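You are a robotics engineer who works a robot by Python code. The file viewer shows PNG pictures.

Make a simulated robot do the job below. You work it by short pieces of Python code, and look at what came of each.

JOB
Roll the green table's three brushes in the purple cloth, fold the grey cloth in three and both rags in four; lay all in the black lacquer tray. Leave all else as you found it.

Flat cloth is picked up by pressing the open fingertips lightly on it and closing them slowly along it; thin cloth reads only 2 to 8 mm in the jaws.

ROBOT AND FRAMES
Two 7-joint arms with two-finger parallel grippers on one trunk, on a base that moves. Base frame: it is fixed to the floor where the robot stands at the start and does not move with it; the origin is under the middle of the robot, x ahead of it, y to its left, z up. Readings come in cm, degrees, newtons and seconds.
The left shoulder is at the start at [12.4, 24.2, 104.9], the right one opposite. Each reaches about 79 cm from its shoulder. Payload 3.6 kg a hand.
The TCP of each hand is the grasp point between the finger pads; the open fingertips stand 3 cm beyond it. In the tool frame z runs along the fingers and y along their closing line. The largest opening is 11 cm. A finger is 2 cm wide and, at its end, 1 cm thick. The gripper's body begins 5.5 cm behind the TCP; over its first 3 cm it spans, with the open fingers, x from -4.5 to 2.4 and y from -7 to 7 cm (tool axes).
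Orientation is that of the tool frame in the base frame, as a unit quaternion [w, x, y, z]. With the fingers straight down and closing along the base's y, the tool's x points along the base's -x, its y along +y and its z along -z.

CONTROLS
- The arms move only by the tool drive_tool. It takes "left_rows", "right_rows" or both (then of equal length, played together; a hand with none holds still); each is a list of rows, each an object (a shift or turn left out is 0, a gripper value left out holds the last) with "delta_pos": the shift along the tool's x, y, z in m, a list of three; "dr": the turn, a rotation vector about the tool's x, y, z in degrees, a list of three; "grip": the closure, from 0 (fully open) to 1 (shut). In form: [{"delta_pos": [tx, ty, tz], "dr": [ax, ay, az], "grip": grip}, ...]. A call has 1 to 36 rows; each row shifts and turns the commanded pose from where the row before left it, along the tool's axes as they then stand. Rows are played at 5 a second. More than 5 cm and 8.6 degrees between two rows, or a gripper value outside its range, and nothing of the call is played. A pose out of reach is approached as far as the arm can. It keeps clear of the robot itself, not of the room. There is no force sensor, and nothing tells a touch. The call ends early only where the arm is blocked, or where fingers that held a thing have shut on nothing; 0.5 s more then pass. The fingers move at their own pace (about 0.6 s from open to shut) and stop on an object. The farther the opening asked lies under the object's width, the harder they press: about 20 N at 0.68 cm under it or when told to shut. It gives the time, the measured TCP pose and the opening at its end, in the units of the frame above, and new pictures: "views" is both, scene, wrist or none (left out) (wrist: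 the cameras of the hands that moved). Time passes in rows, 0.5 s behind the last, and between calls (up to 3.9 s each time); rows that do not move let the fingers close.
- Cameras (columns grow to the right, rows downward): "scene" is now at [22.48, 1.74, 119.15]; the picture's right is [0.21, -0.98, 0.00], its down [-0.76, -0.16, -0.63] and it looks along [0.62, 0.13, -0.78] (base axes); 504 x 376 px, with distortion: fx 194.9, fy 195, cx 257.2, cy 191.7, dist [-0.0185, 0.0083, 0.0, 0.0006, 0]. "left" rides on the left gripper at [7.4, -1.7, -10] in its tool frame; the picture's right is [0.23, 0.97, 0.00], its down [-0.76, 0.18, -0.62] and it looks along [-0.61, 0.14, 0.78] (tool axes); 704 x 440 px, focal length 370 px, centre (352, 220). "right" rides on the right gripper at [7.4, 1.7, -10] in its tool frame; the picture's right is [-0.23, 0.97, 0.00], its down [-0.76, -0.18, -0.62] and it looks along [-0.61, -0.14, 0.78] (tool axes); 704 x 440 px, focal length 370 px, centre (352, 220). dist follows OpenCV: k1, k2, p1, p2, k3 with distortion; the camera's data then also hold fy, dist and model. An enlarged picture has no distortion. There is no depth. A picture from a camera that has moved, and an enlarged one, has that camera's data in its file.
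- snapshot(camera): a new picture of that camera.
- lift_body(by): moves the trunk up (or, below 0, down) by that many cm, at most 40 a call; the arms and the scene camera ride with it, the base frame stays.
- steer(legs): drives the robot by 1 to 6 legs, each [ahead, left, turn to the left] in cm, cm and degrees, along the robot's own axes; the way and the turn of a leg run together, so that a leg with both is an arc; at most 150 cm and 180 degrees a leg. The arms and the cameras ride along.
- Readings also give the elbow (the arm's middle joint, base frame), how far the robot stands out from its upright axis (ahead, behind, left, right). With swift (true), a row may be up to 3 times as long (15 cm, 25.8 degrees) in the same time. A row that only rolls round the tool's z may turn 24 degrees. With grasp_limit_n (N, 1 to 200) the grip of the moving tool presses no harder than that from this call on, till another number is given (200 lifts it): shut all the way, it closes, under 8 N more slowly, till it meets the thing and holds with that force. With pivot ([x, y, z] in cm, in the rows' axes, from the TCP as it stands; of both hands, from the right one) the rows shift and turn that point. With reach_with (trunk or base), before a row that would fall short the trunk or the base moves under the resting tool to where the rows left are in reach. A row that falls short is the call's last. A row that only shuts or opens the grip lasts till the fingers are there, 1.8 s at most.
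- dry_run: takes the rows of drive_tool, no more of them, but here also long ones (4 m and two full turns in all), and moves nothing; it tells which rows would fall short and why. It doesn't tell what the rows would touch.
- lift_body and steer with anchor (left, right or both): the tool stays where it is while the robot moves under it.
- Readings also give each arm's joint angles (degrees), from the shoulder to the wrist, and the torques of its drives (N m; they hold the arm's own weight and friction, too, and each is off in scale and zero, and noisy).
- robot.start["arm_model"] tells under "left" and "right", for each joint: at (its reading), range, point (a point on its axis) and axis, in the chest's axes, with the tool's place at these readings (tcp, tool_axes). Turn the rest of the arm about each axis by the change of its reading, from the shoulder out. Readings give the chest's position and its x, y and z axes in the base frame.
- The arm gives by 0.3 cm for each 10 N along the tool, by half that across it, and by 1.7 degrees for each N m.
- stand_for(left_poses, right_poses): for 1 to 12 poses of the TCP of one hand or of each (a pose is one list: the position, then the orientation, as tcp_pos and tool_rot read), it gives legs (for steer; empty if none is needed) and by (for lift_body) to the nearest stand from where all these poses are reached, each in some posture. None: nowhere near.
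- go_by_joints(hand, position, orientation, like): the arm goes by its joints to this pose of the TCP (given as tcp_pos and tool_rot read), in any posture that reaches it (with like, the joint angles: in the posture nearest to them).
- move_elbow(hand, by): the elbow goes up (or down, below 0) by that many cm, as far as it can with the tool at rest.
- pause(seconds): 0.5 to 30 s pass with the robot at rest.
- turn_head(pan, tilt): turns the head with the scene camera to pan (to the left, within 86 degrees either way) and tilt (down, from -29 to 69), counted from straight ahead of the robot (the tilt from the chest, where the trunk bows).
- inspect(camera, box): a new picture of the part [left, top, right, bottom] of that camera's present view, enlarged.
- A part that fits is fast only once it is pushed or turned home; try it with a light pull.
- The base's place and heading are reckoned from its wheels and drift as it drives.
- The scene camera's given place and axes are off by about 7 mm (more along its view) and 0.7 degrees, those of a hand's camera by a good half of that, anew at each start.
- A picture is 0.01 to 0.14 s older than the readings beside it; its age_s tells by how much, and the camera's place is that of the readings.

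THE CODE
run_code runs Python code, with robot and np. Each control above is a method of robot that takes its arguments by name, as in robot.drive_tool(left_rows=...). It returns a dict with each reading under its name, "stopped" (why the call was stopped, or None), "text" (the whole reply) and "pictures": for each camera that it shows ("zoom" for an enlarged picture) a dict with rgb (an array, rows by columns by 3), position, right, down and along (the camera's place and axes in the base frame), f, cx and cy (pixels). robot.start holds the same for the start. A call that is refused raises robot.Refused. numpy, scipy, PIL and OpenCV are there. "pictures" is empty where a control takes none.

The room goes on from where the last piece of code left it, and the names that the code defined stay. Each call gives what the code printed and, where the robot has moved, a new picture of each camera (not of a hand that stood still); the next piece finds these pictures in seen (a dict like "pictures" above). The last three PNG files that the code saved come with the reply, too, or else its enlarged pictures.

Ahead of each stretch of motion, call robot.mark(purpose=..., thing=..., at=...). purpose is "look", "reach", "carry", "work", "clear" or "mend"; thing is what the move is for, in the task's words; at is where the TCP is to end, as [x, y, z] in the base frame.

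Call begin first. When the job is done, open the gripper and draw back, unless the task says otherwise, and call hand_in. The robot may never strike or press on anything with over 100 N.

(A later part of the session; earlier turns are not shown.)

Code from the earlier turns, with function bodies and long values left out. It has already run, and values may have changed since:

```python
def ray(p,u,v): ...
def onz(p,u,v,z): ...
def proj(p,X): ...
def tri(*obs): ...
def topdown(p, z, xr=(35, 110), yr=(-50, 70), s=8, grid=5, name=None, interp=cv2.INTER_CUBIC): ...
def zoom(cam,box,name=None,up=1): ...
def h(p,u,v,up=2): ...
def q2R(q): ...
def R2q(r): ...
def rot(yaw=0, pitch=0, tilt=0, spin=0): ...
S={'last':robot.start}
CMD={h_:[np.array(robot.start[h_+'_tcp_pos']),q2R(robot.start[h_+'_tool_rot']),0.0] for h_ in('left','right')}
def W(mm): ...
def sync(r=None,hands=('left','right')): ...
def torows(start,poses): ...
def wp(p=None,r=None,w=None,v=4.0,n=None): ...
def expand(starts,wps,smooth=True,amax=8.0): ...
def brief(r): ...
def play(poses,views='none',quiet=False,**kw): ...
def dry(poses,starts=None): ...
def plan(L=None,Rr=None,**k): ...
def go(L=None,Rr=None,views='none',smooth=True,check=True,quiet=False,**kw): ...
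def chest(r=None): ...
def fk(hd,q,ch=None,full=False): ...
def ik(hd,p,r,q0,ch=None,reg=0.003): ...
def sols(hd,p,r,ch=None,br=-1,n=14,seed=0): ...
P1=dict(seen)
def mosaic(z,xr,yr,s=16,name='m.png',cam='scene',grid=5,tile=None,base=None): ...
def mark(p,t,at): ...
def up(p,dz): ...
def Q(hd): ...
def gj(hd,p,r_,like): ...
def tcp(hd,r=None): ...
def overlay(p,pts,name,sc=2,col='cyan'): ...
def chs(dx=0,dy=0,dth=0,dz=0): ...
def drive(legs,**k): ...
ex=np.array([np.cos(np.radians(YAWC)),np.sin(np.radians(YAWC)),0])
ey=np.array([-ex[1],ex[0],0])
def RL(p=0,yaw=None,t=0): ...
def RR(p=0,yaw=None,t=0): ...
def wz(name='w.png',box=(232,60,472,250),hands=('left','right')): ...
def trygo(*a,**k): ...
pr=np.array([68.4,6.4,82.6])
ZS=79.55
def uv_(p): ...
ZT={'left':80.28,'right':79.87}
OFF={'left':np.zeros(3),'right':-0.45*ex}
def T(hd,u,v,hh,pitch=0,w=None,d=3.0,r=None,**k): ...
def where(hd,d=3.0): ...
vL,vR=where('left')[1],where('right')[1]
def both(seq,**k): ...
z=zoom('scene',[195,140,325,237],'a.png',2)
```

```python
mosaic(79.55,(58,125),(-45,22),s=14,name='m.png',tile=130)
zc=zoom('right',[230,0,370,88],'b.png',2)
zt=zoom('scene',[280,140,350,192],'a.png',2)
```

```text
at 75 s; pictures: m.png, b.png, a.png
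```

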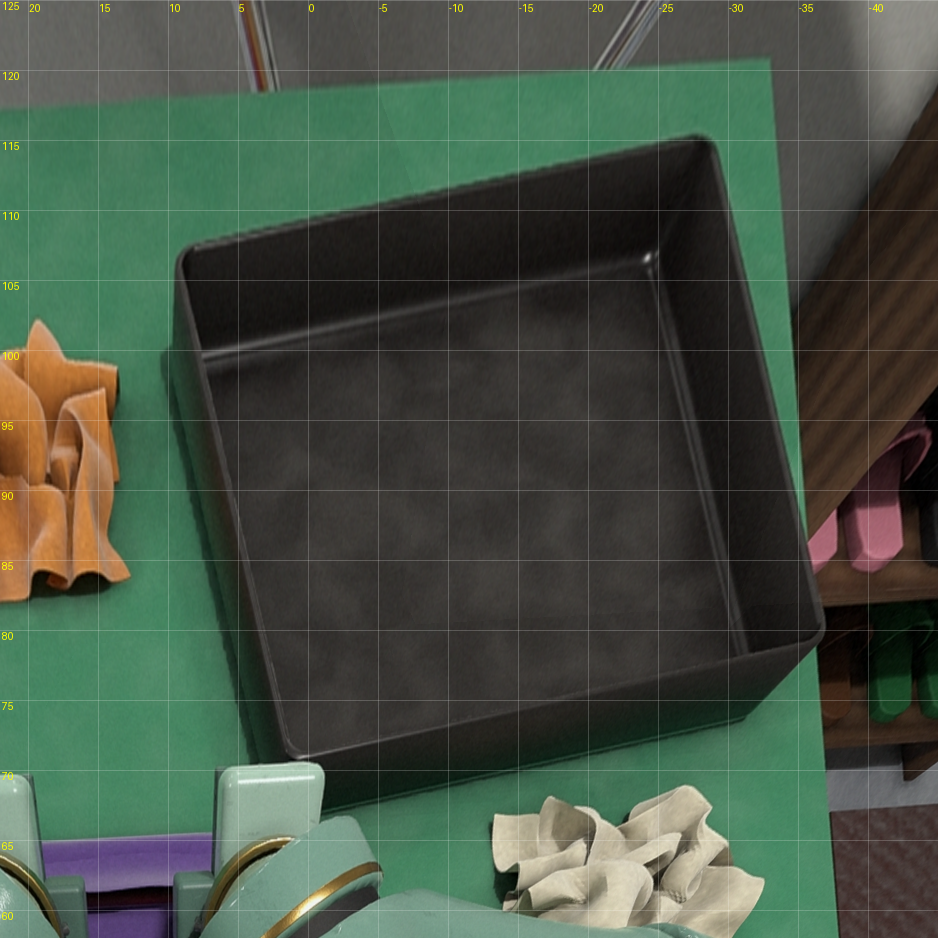

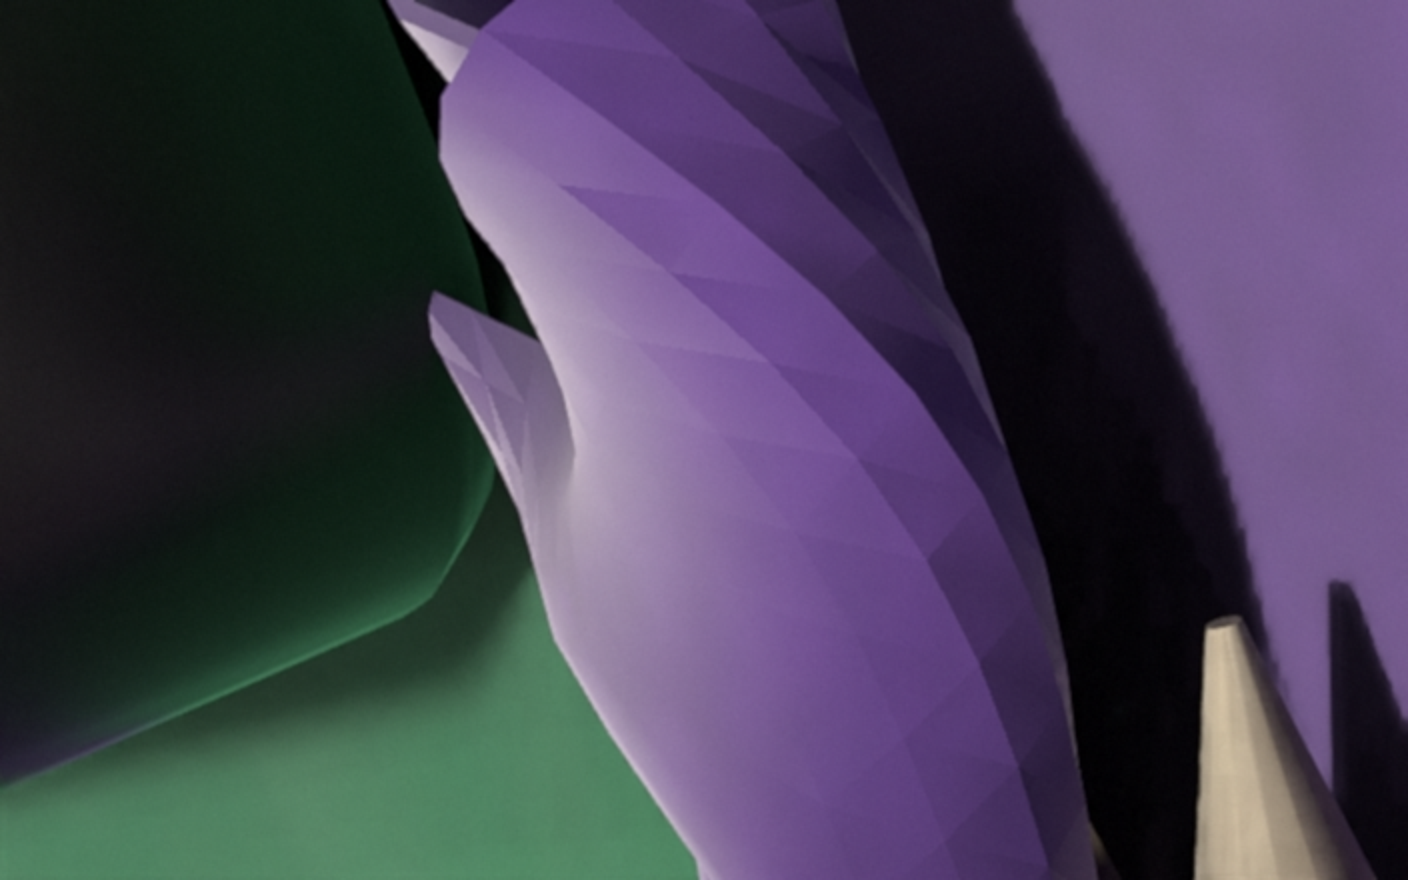

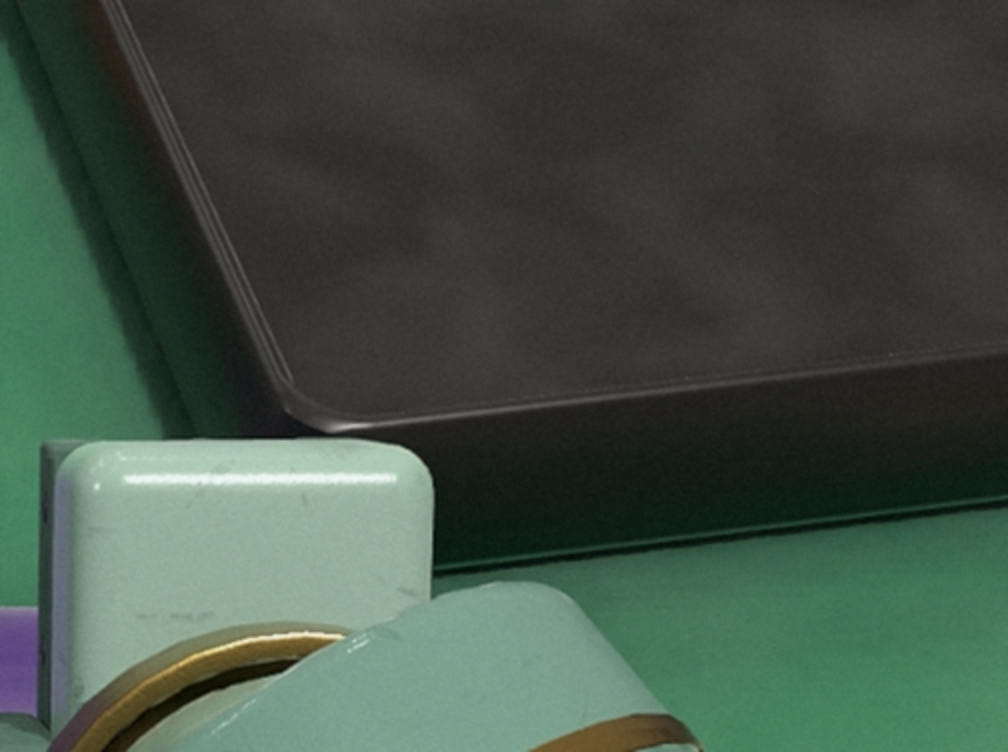

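```python
# rim corners of the tray, then and now
p_now=robot.snapshot(camera='scene')['pictures']['scene']
def unmap(xy,cam,zmap,z):
    P=np.array([xy[0],xy[1],zmap]);o=np.array(cam['position']);return o+(P-o)*(z-o[2])/(zmap-o[2])
ZR=83.6
T0=[unmap(a,P1['scene'],79.3,ZR) for a in ((79.4,-0.1),(85.8,-38.8),(122.8,-32.2),(116.2,6.6))]
T1=[unmap(a,p_now,79.55,ZR) for a in ((70.4,1.3),(79.3,-37.2),(115.8,-28.6),(107.2,9.7))]
print(np.array(T0));print(np.array(T1));print(np.mean(T1,0)-np.mean(T0,0))
for Tq in(T0,T1): print([round(float(np.degrees(np.arctan2(*(Tq[(i+1)%4]-Tq[i])[1::-1]))),1) for i in range(4)],[round(float(np.linalg.norm(Tq[(i+1)%4]-Tq[i])),1) for i in range(4)])
p,m=CMD['left'][0],CMD['left'][1];ty=m.apply([0,1,0]);tz=m.apply([0,0,1])
mark('clear','purple cloth',p+0.8*ty-3*tz)
r=go([wp(p+0.8*ty,w=1.8,n=3),wp(p+0.8*ty-3.0*tz,n=3)],smooth=False)
ps=wz(box=(152,0,552,250))
```

```text
[[ 73.26   0.1   83.6 ]
 [ 78.97 -34.43  83.6 ]
 [111.98 -28.54  83.6 ]
 [106.09   6.07  83.6 ]]
[[ 66.12   2.37  83.6 ]
 [ 74.11 -32.2   83.6 ]
 [106.89 -24.48  83.6 ]
 [ 99.17   9.91  83.6 ]]
[-6.   3.1  0. ]
[-80.6, 10.1, 99.7, -169.7] [35.0, 33.5, 35.1, 33.4]
[-77.0, 13.3, 102.7, -167.1] [35.5, 33.7, 35.2, 33.9]
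t=76.2 stopped=None
 left: [56.12, 19.63, 86.75] err=[-0.01 -0.   -0.14] aerr=0.2 w=1.79 q=[93.9, 25.4, -89.6, 130.2, 76.4, -129.2, 53.5] tq=[12.83, -0.04, 6.25, 1.1, -0.63, -0.58, 0.07]
 right: [58.21, 5.99, 83.77] err=[ 0.12  0.08 -0.11] aerr=0.1 w=0.2 q=[71.3, 25.8, -72.7, 127.8, 62.2, -131.7, 35.7] tq=[9.5, -1.29, 5.7, 2.43, -0.46, -0.28, 0.26]
at 77 s; pictures: scene, left, w.png
```

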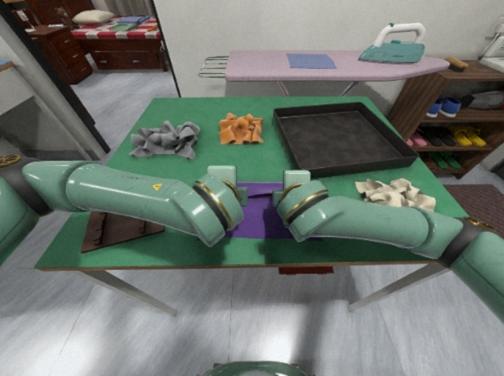

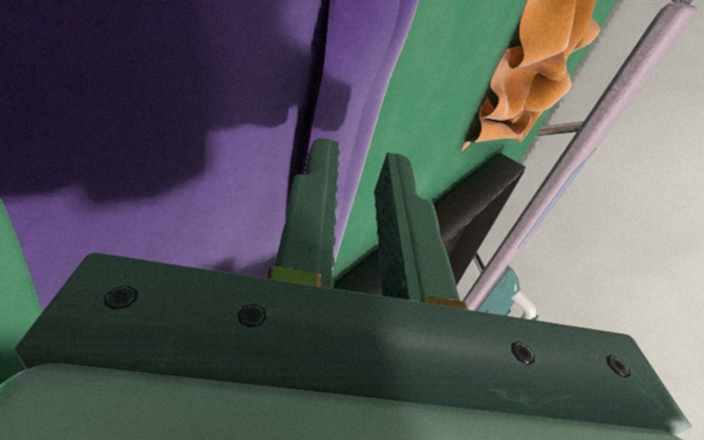

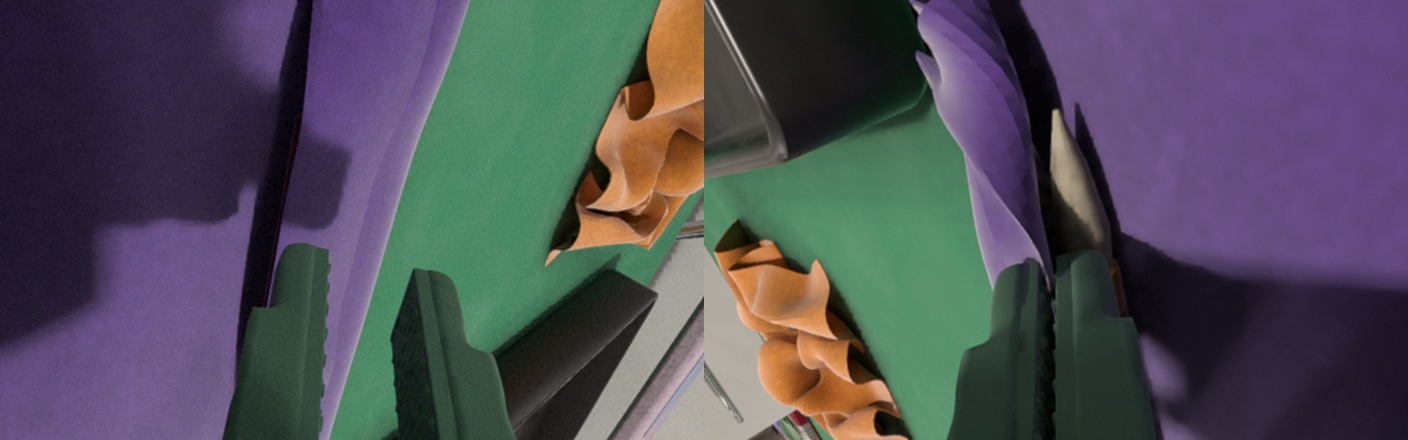

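```python
mark('mend','black lacquer tray',[71,15,89])
r=go([wp([61,19,90],RL(30),4),wp([71,15,89],RL(8),6)],views='wrist')
u=proj(r['pictures']['left'],[66.2,1.5,80.5])[0];print(u)
zc=zoom('left',[u[0]-80,u[1]-50,u[0]+80,u[1]+50],'b.png',2)
```

```text
t=79.0 stopped=None
 left: [71.08, 15.08, 88.97] err=[ 0.08  0.08 -0.03] aerr=0.3 w=6.01 q=[101.6, 0.7, -72.3, 55.9, 109.8, -119.3, 2.2] tq=[17.19, 0.36, 5.44, 1.57, -0.16, 0.04, 0.07]
 right: [58.22, 6.0, 83.78] err=[ 0.13  0.09 -0.1 ] aerr=0.2 w=0.2 q=[71.3, 25.8, -72.7, 127.8, 62.2, -131.8, 35.7] tq=[10.04, -1.04, 5.46, 2.43, -0.54, -0.08, 0.17]
[215.68 274.69]
at 79 s; pictures: scene, left, b.png
```

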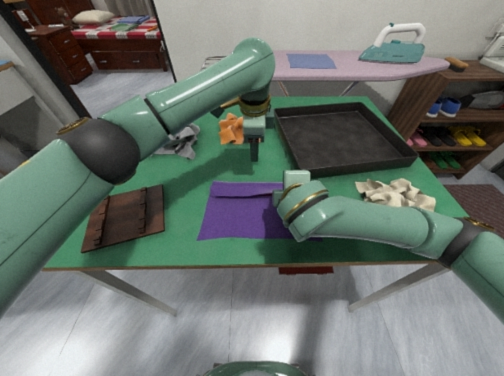

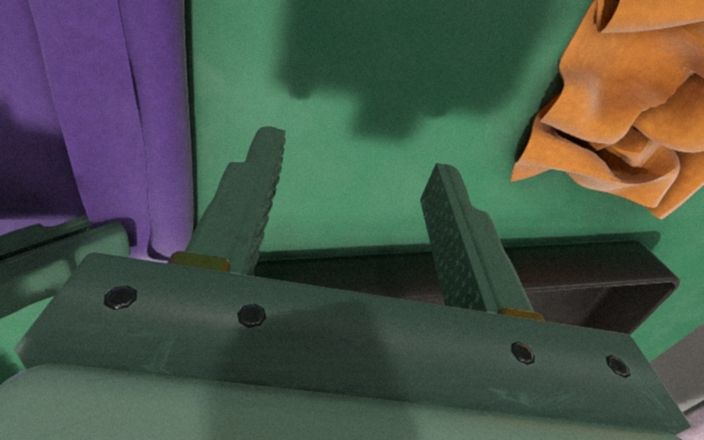

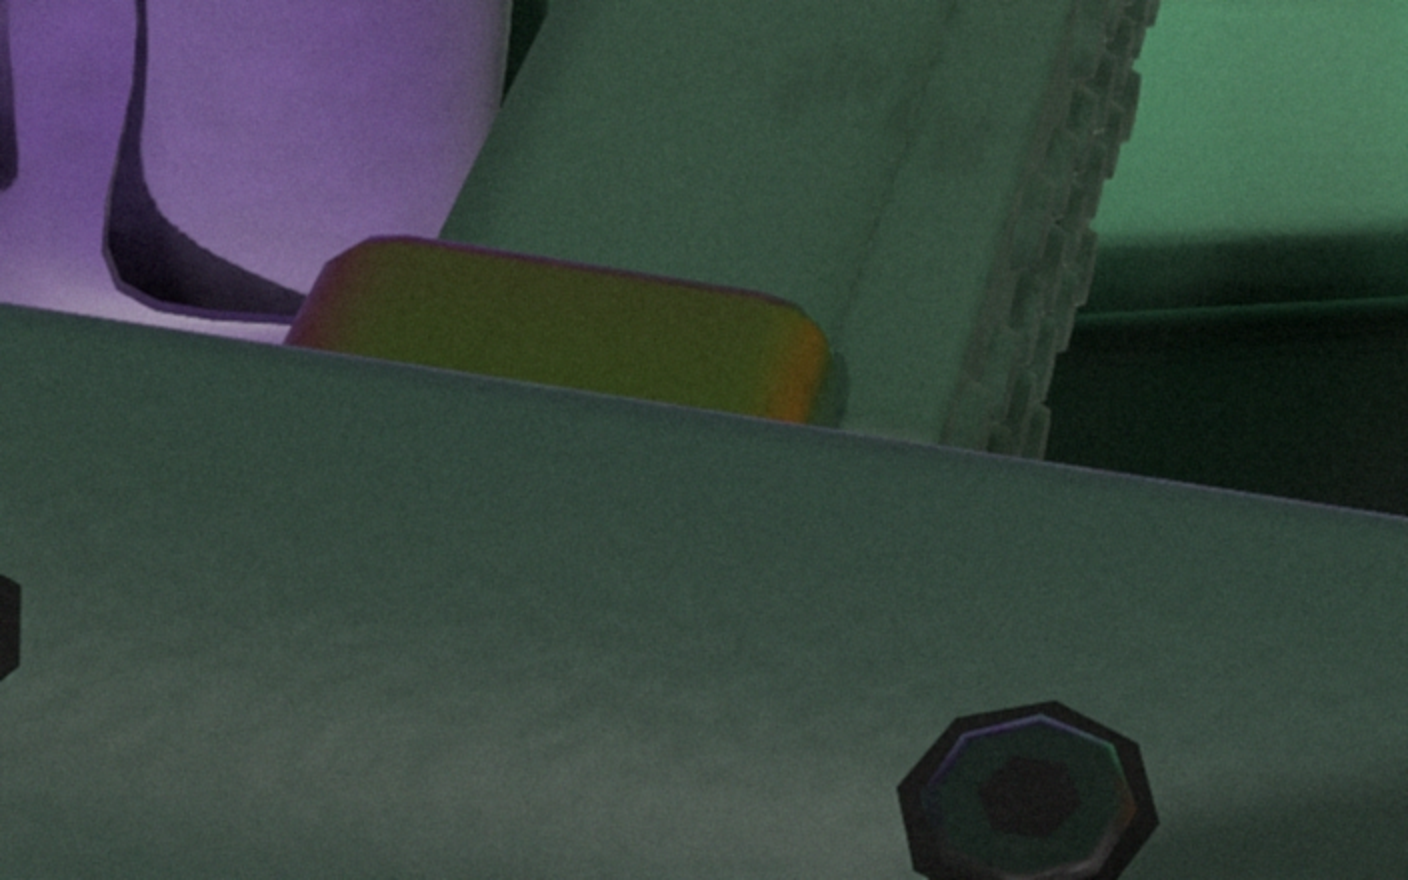

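```python
p,m=CMD['right'][0],CMD['right'][1];ty=m.apply([0,1,0]);tz=m.apply([0,0,1]);ty=ty*np.sign(ty[2])
mark('clear','purple cloth',p+0.8*ty-3*tz)
go(None,[wp(p+0.8*ty,w=1.8,n=3),wp(p+0.8*ty-3.0*tz,n=3)],smooth=False,quiet=True)
fw=(T1[1]-T1[0])/np.linalg.norm(T1[1]-T1[0]);gt=T1[0]+fw*11.0+0.25*np.array([-fw[1],fw[0],0])
print(gt)
mark('mend','black lacquer tray',up(gt,6))
r=go(None,[wp([61,-2,90],RR(30,8),2.6),wp([gt[0]-0.4,gt[1],89.5],RR(0,13),3.0)],views='wrist')
z=zoom('scene',[255,145,335,205],'a.png',2)
```

```text
[68.84 -8.29 83.6 ]
t=83.4 stopped=None
 left: [71.04, 15.07, 88.93] err=[ 0.04  0.07 -0.07] aerr=0.2 w=6.01 q=[101.2, 1.0, -72.4, 56.6, 109.1, -118.9, 2.4] tq=[17.74, -0.3, 5.98, 1.41, -0.1, -0.02, 0.01]
 right: [68.49, -8.36, 89.37] err=[ 0.05 -0.07 -0.13] aerr=0.5 w=2.9 q=[91.6, 32.0, -58.1, 80.7, 129.3, -143.3, -1.4] tq=[14.32, 1.04, 6.24, 1.26, -0.12, -0.09, 0.19]
at 83 s; pictures: scene, right, a.png
```

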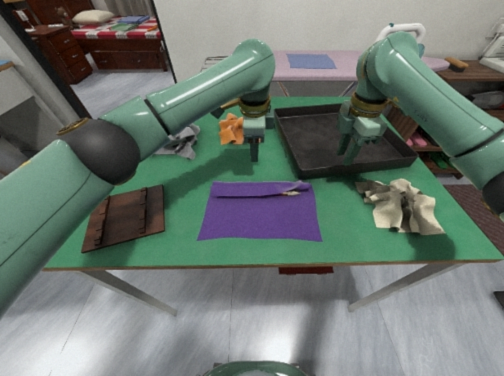

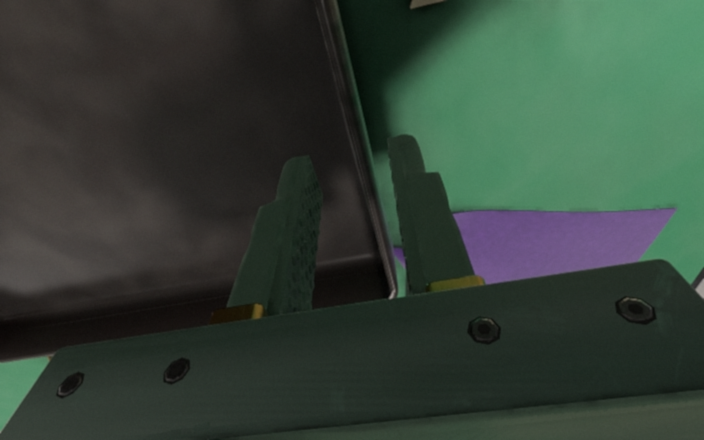

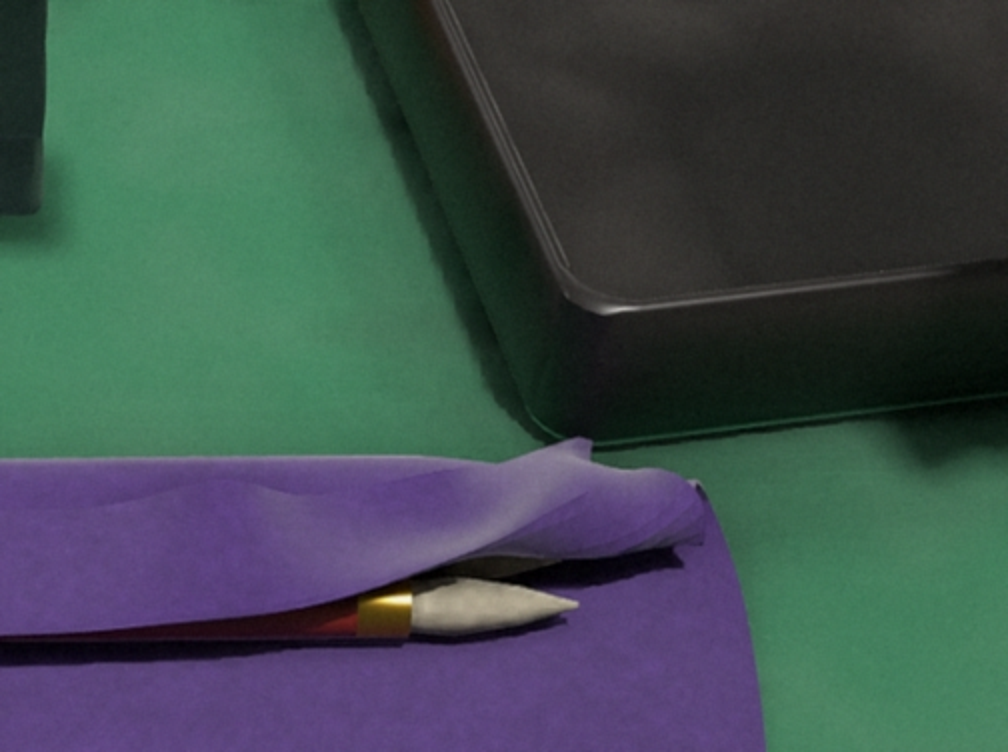

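```python
z=zoom('scene',[288,168,320,192],'a.png',2)
zc=zoom('right',[350,215,450,278],'b.png',1)
```

```text
at 83 s; pictures: a.png, b.png
```

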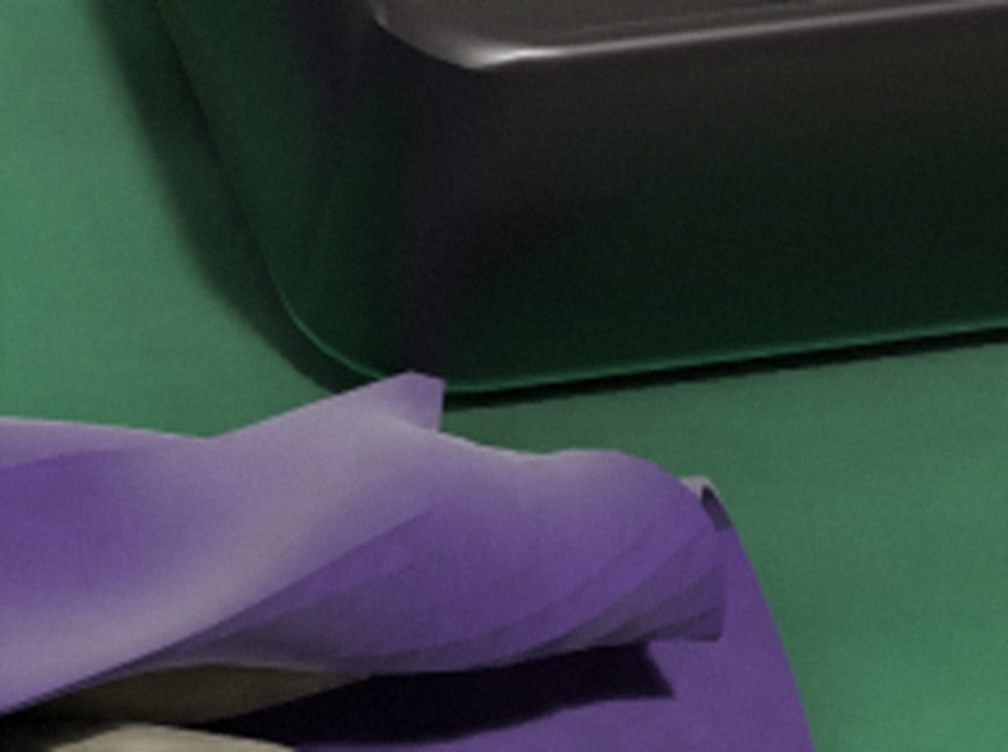

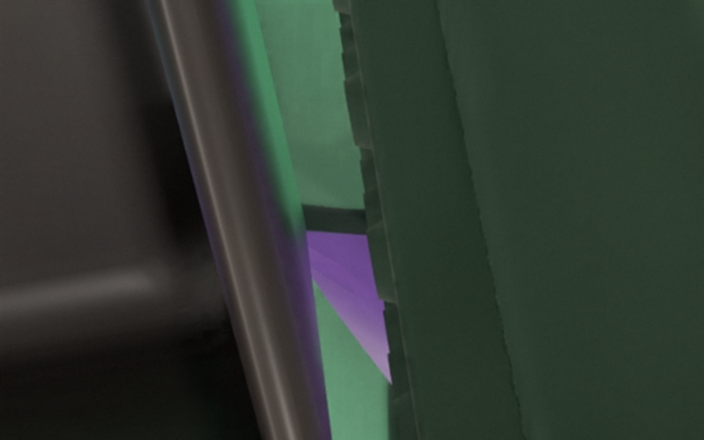

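```python
pr_=seen['right']
print([onz(pr_,*a,ZR+0.3) for a in((330,20),(365,170),(388,270))])
fn=np.array([-fw[1],fw[0],0])
gt=T1[0]+fw*17.5+0.25*fn+OFF['right']; gt[2]=ZT['right']+2.0+3
print(gt,[np.dot(onz(pr_,*a,ZR+0.3)-gt,fn) for a in((330,20),(365,170),(388,270))])
mark('mend','black lacquer tray',gt)
r=go(None,[wp(up(gt,3.8),RR(0,13),2.4),wp(gt,v=1.6)],views='wrist')
```

```text
[array([ 69.39, -13.04,  83.9 ]), array([67.95, -6.5 , 83.9 ]), array([66.42,  0.52, 83.9 ])]
[ 69.86 -14.65  84.87] [np.float64(-0.08785933231434195), np.float64(-0.023253169068303128), np.float64(0.06583407885890677)]
t=84.7 stopped=None
 left: [71.05, 15.06, 88.92] err=[ 0.05  0.06 -0.08] aerr=0.2 w=6.01 q=[101.3, 1.0, -72.4, 56.6, 109.1, -118.9, 2.4] tq=[18.03, -0.11, 5.8, 1.52, -0.16, -0.02, 0.03]
 right: [69.95, -14.68, 84.67] err=[ 0.09 -0.03 -0.2 ] aerr=0.3 w=2.41 q=[84.8, 36.9, -54.1, 77.0, 117.9, -135.2, -18.2] tq=[14.0, 1.79, 6.37, 1.5, -0.16, -0.02, 0.26]
at 85 s; pictures: scene, right
```

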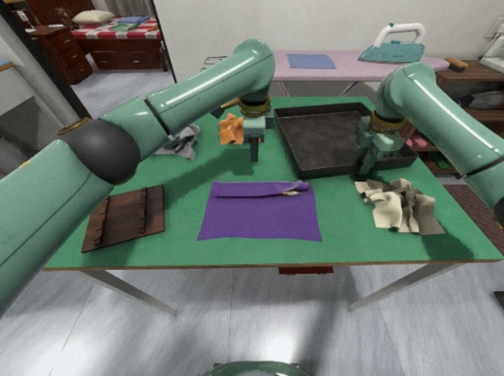

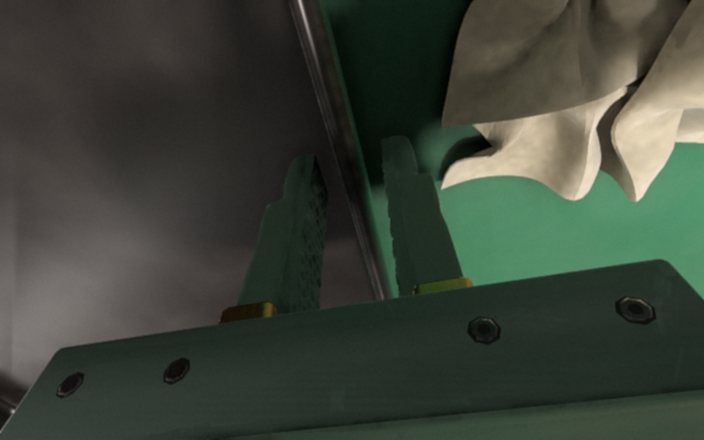

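```python
gt0=gt+(T0[0]+T0[1])/2-(T1[0]+T1[1])/2
print(gt0)
g1=gt+(gt0-gt)*0.42
mark('mend','black lacquer tray',g1)
r=go(None,[wp(up(gt,0.1),w=0,n=4),wp(n=1),wp(up(g1,0.1),RR(0,11.6),v=0.6)],smooth=False)
z=zoom('scene',[255,145,335,205],'a.png',2)
```

```text
[ 75.85 -16.9   84.87]
t=88.0 stopped=None
 left: [71.06, 15.05, 88.87] err=[ 0.06  0.05 -0.13] aerr=0.2 w=6.01 q=[101.3, 1.0, -72.4, 56.6, 109.1, -118.9, 2.4] tq=[17.86, 0.19, 5.82, 1.66, -0.11, -0.01, 0.03]
 right: [72.42, -15.62, 84.63] err=[ 0.05 -0.03 -0.34] aerr=0.7 w=0.49 q=[86.4, 33.3, -52.5, 67.6, 113.7, -134.3, -24.2] tq=[16.47, 2.79, 6.1, 1.07, -0.33, -0.11, 0.68]
at 88 s; pictures: scene, right, a.png
```

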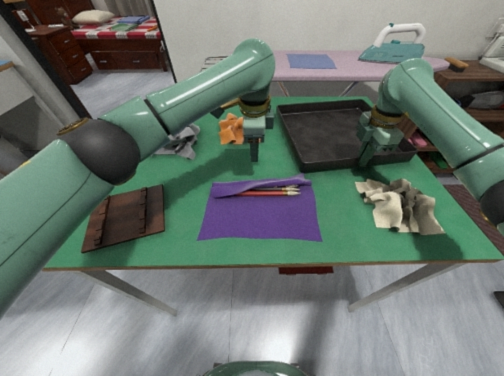

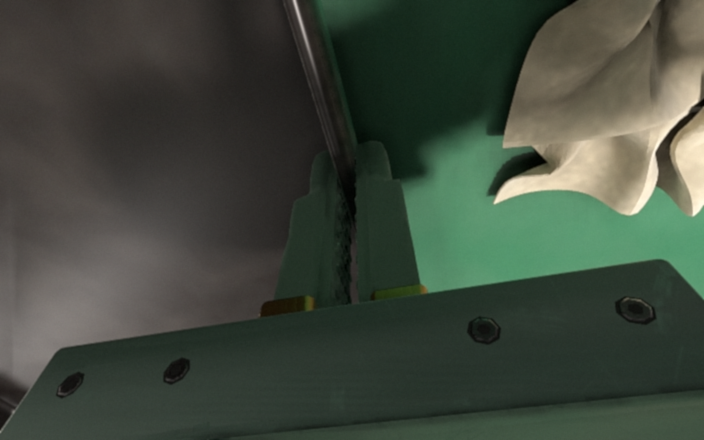

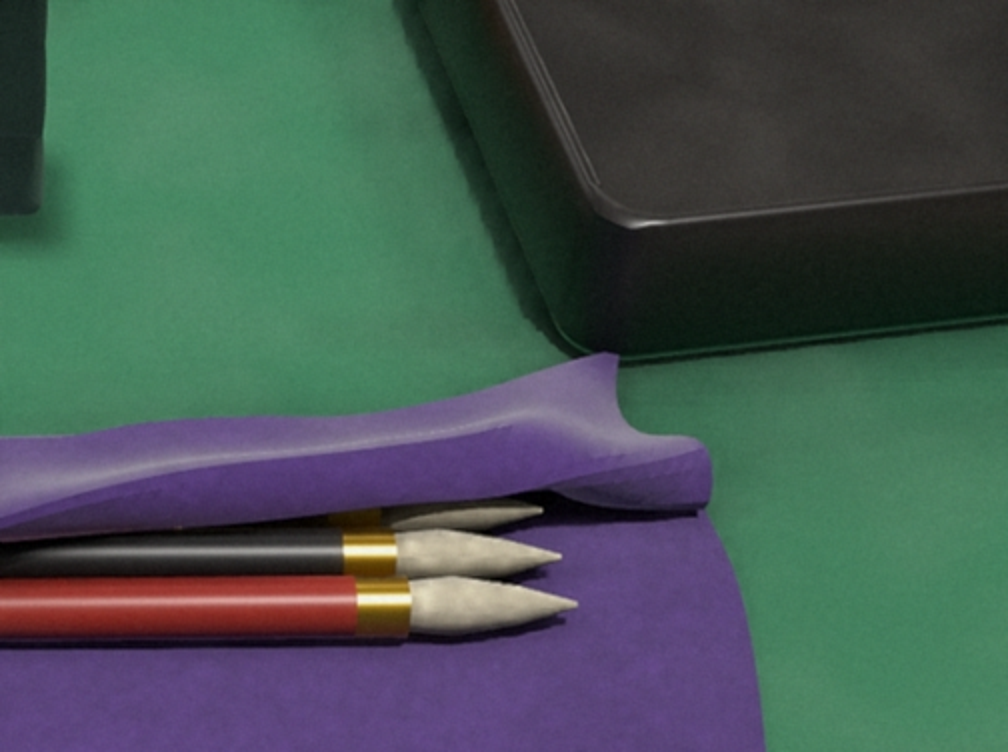

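```python
for n_,a,hh in (('tip',(610,355),0.3),('leftedge',(500,385),0.8),('leftedge2',(400,410),1.0),('rightedge',(622,418),0.6),('ridge',(540,405),1.4),('rightfold',(705,445),1.0),('ytip',(543,511),0.65),('redtip',(578,604),0.65),('yfer',(355,515),0.65)):
    print(n_,onz(*h(z,*a),ZS+hh))
zc=zoom('left',[60,130,360,317],'b.png',2)
```

```text
tip [69.02  0.75 79.85]
leftedge [67.41  3.44 80.35]
leftedge2 [66.31  5.74 80.55]
rightedge [66.73  0.76 80.15]
ridge [66.24  2.73 80.95]
rightfold [65.62 -0.85 80.55]
ytip [63.8   2.74 80.2 ]
redtip [61.24  2.22 80.2 ]
yfer [63.47  6.78 80.2 ]
at 88 s; pictures: b.png
```

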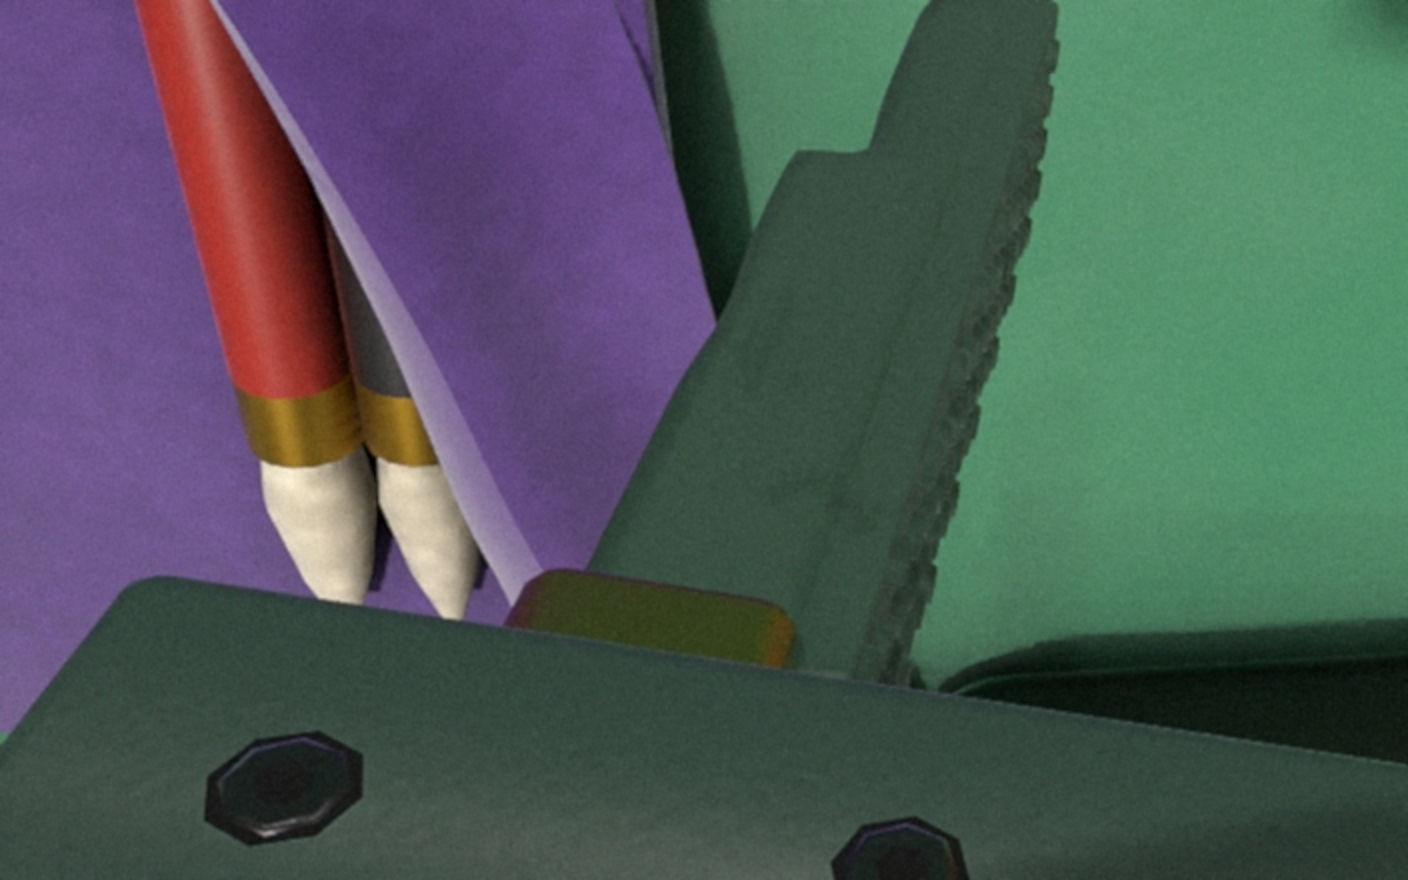

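```python
def TP(hd,x,y,hh,r_,w=None,d=3.0,**k):
    p=np.array([x,y,0.])+OFF[hd];p[2]=ZT[hd]+hh
    return wp(p-d*r_.apply([0,0,1]),r_,w,**k)
rc=rot(-35,15)
mark('mend','purple cloth',[66.2,2.7,83.7])
r=go([TP('left',66.0,3.5,5.5,rc,3.4),TP('left',66.9,2.2,2.2,rc,v=1.6)],views='wrist')
ps=wz(hands=('left',),box=(202,60,502,260))
z=zoom('scene',[255,145,335,205],'a.png',2)
```

```text
t=90.7 stopped=None
 left: [66.33, 2.71, 85.28] err=[ 0.07  0.06 -0.1 ] aerr=0.2 w=3.41 q=[98.4, -7.4, -79.1, 61.9, 100.5, -100.5, 60.7] tq=[15.84, -0.34, 6.04, 1.67, -0.2, 0.05, 0.08]
 right: [72.38, -15.62, 84.67] err=[ 0.01 -0.03 -0.3 ] aerr=0.7 w=0.49 q=[86.4, 33.3, -52.6, 67.8, 113.8, -134.4, -24.0] tq=[16.32, 2.2, 6.77, 1.31, -0.34, 0.02, 0.54]
at 91 s; pictures: scene, left, w.png, a.png
```

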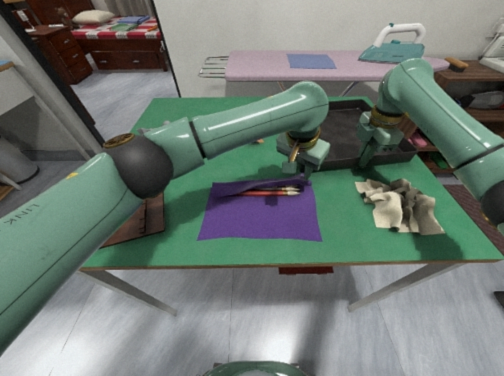

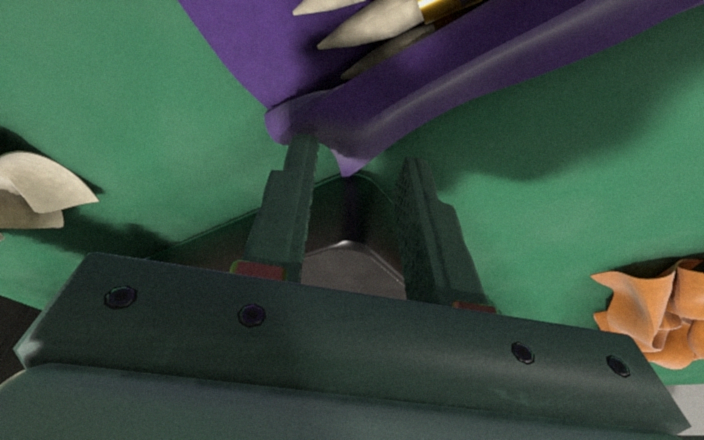

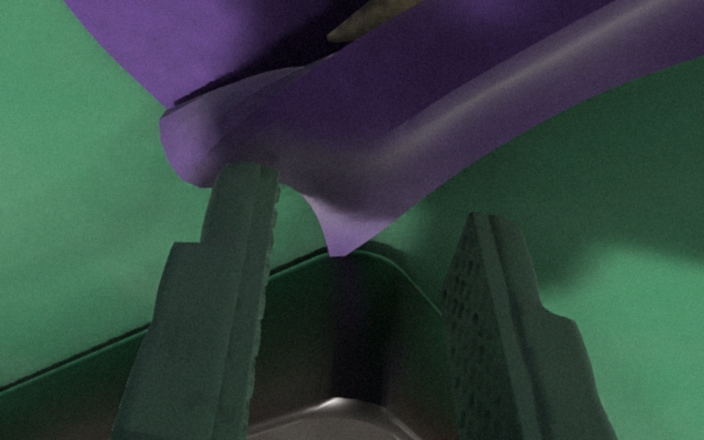

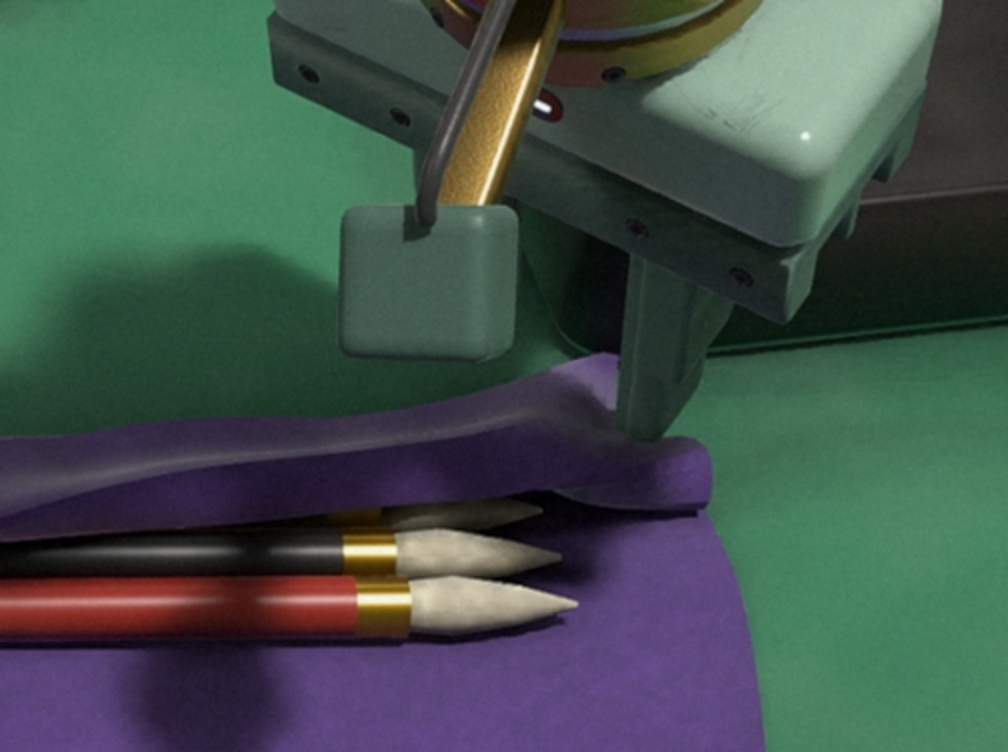

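```python
print(tri((ps[0],339,256),h(z,610,355)),onz(ps[0],339,256,80.3))
print(tri((ps[0],328,40),h(z,543,511)))
def tips(c,r_,w):
    return [c+r_.apply([a,s*b,0]) for s in(-1,1) for a in(-1,1) for b in(w/2,w/2+1)]+[c+r_.apply([a,0,0]) for a in(-1,1)]
overlay(ps[0],tips(np.array([66.9,2.2,80.4]),rc,3.4),'b.png')
```

```text
(array([69.68,  0.54, 79.63]), [0.32, 0.32]) [69.47  0.66 80.3 ]
(array([65.19,  2.26, 78.77]), [0.15, 0.15])
at 91 s; pictures: b.png
```

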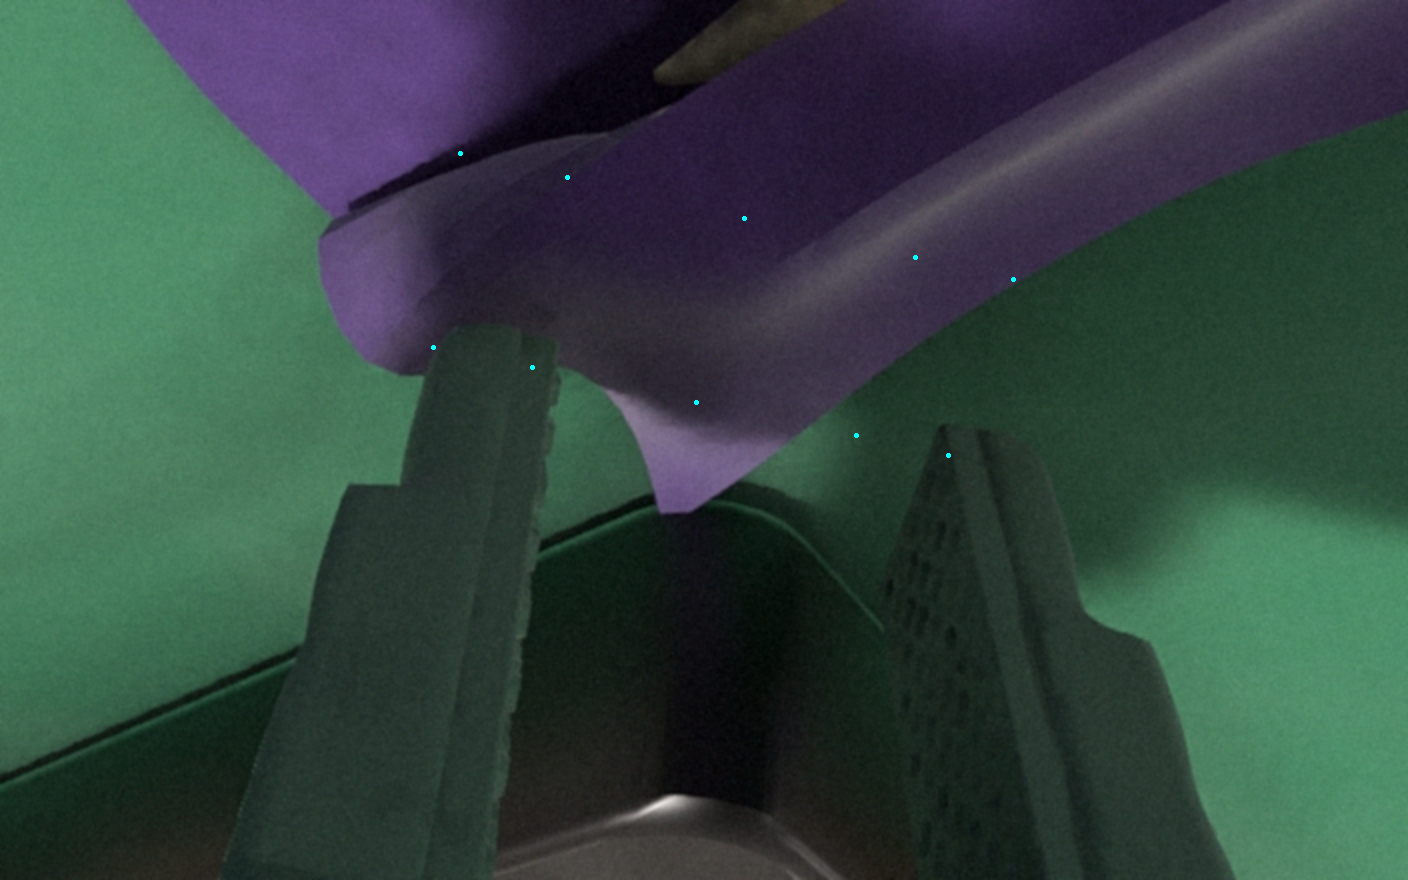

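```python
mark('mend','purple cloth',[67.1,2.5,83.5])
r=trygo([TP('left',67.6,2.15,1.4,rc,3.6,n=1),TP('left',67.7,2.1,0.3,rc,n=2),TP('left',67.7,2.1,0.32,rc,0,n=6)],smooth=False)
ps=wz(hands=('left',),box=(202,40,502,240))
z=zoom('scene',[255,145,335,205],'a.png',2)
```

```text
t=94.1 stopped=None
 left: [67.07, 2.44, 83.5] err=[ 0.01 -0.11  0.  ] aerr=0.3 w=0.23 q=[96.6, -8.6, -79.1, 58.5, 97.8, -97.7, 57.1] tq=[15.11, 2.4, 5.27, 0.27, -0.79, -0.61, 0.04]
 right: [72.4, -15.5, 84.66] err=[ 0.03  0.09 -0.31] aerr=0.4 w=0.49 q=[86.5, 33.2, -52.8, 67.7, 113.8, -134.3, -23.4] tq=[16.09, 4.38, 6.61, 1.14, -0.69, -0.68, 0.27]
at 94 s; pictures: scene, left, w.png, a.png
```

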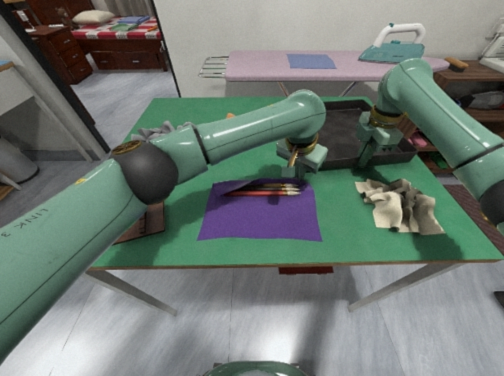

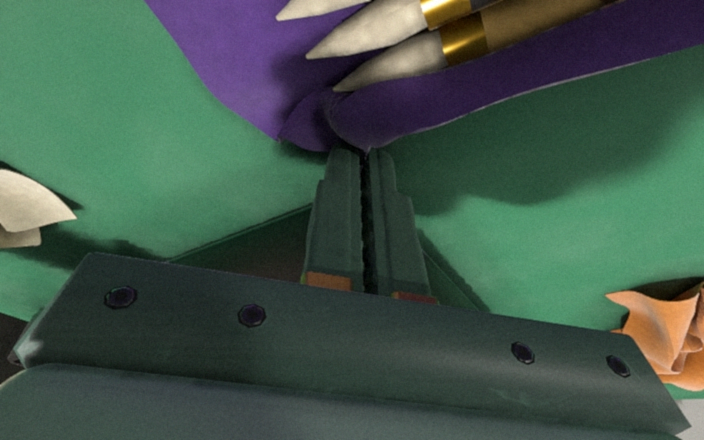

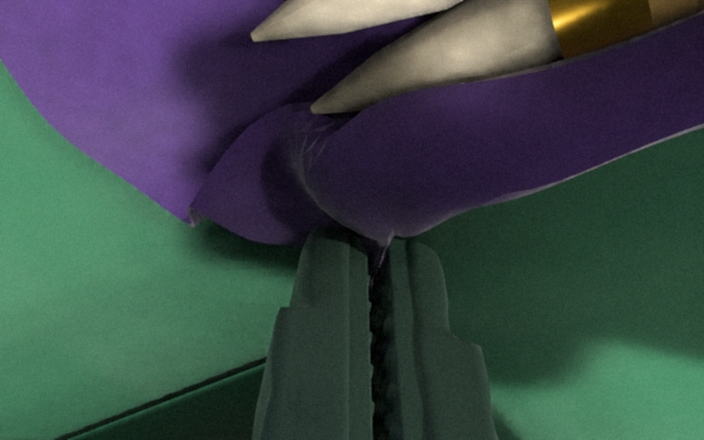

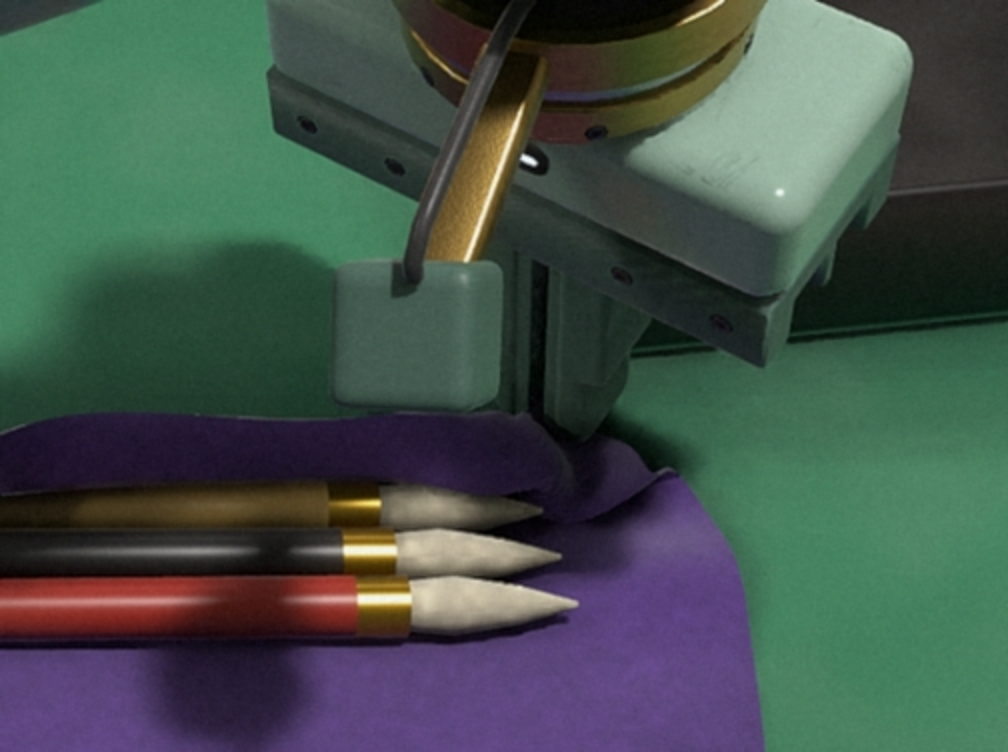

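```python
mark('mend','purple cloth',[65.6,3.6,84.2])
r=trygo([TP('left',66.2,3.2,0.9,rc,n=6)],smooth=False)
ps=wz(hands=('left','right'),box=(202,40,502,240))
z=zoom('scene',[255,145,335,205],'a.png',2)
```

```text
t=95.7 stopped=None
 left: [65.84, 3.43, 83.87] err=[ 0.28 -0.22 -0.21] aerr=0.8 w=0.23 q=[96.5, -4.8, -79.6, 66.2, 98.2, -98.8, 61.5] tq=[15.25, 1.63, 5.31, 1.06, 0.59, -1.65, 0.05]
 right: [72.23, -15.37, 84.8] err=[-0.14  0.22 -0.17] aerr=0.9 w=0.49 q=[86.5, 33.4, -52.8, 68.2, 114.5, -134.5, -23.4] tq=[15.71, 6.28, 6.84, -1.18, -2.07, -0.99, 0.45]
at 96 s; pictures: scene, left, w.png, a.png
```

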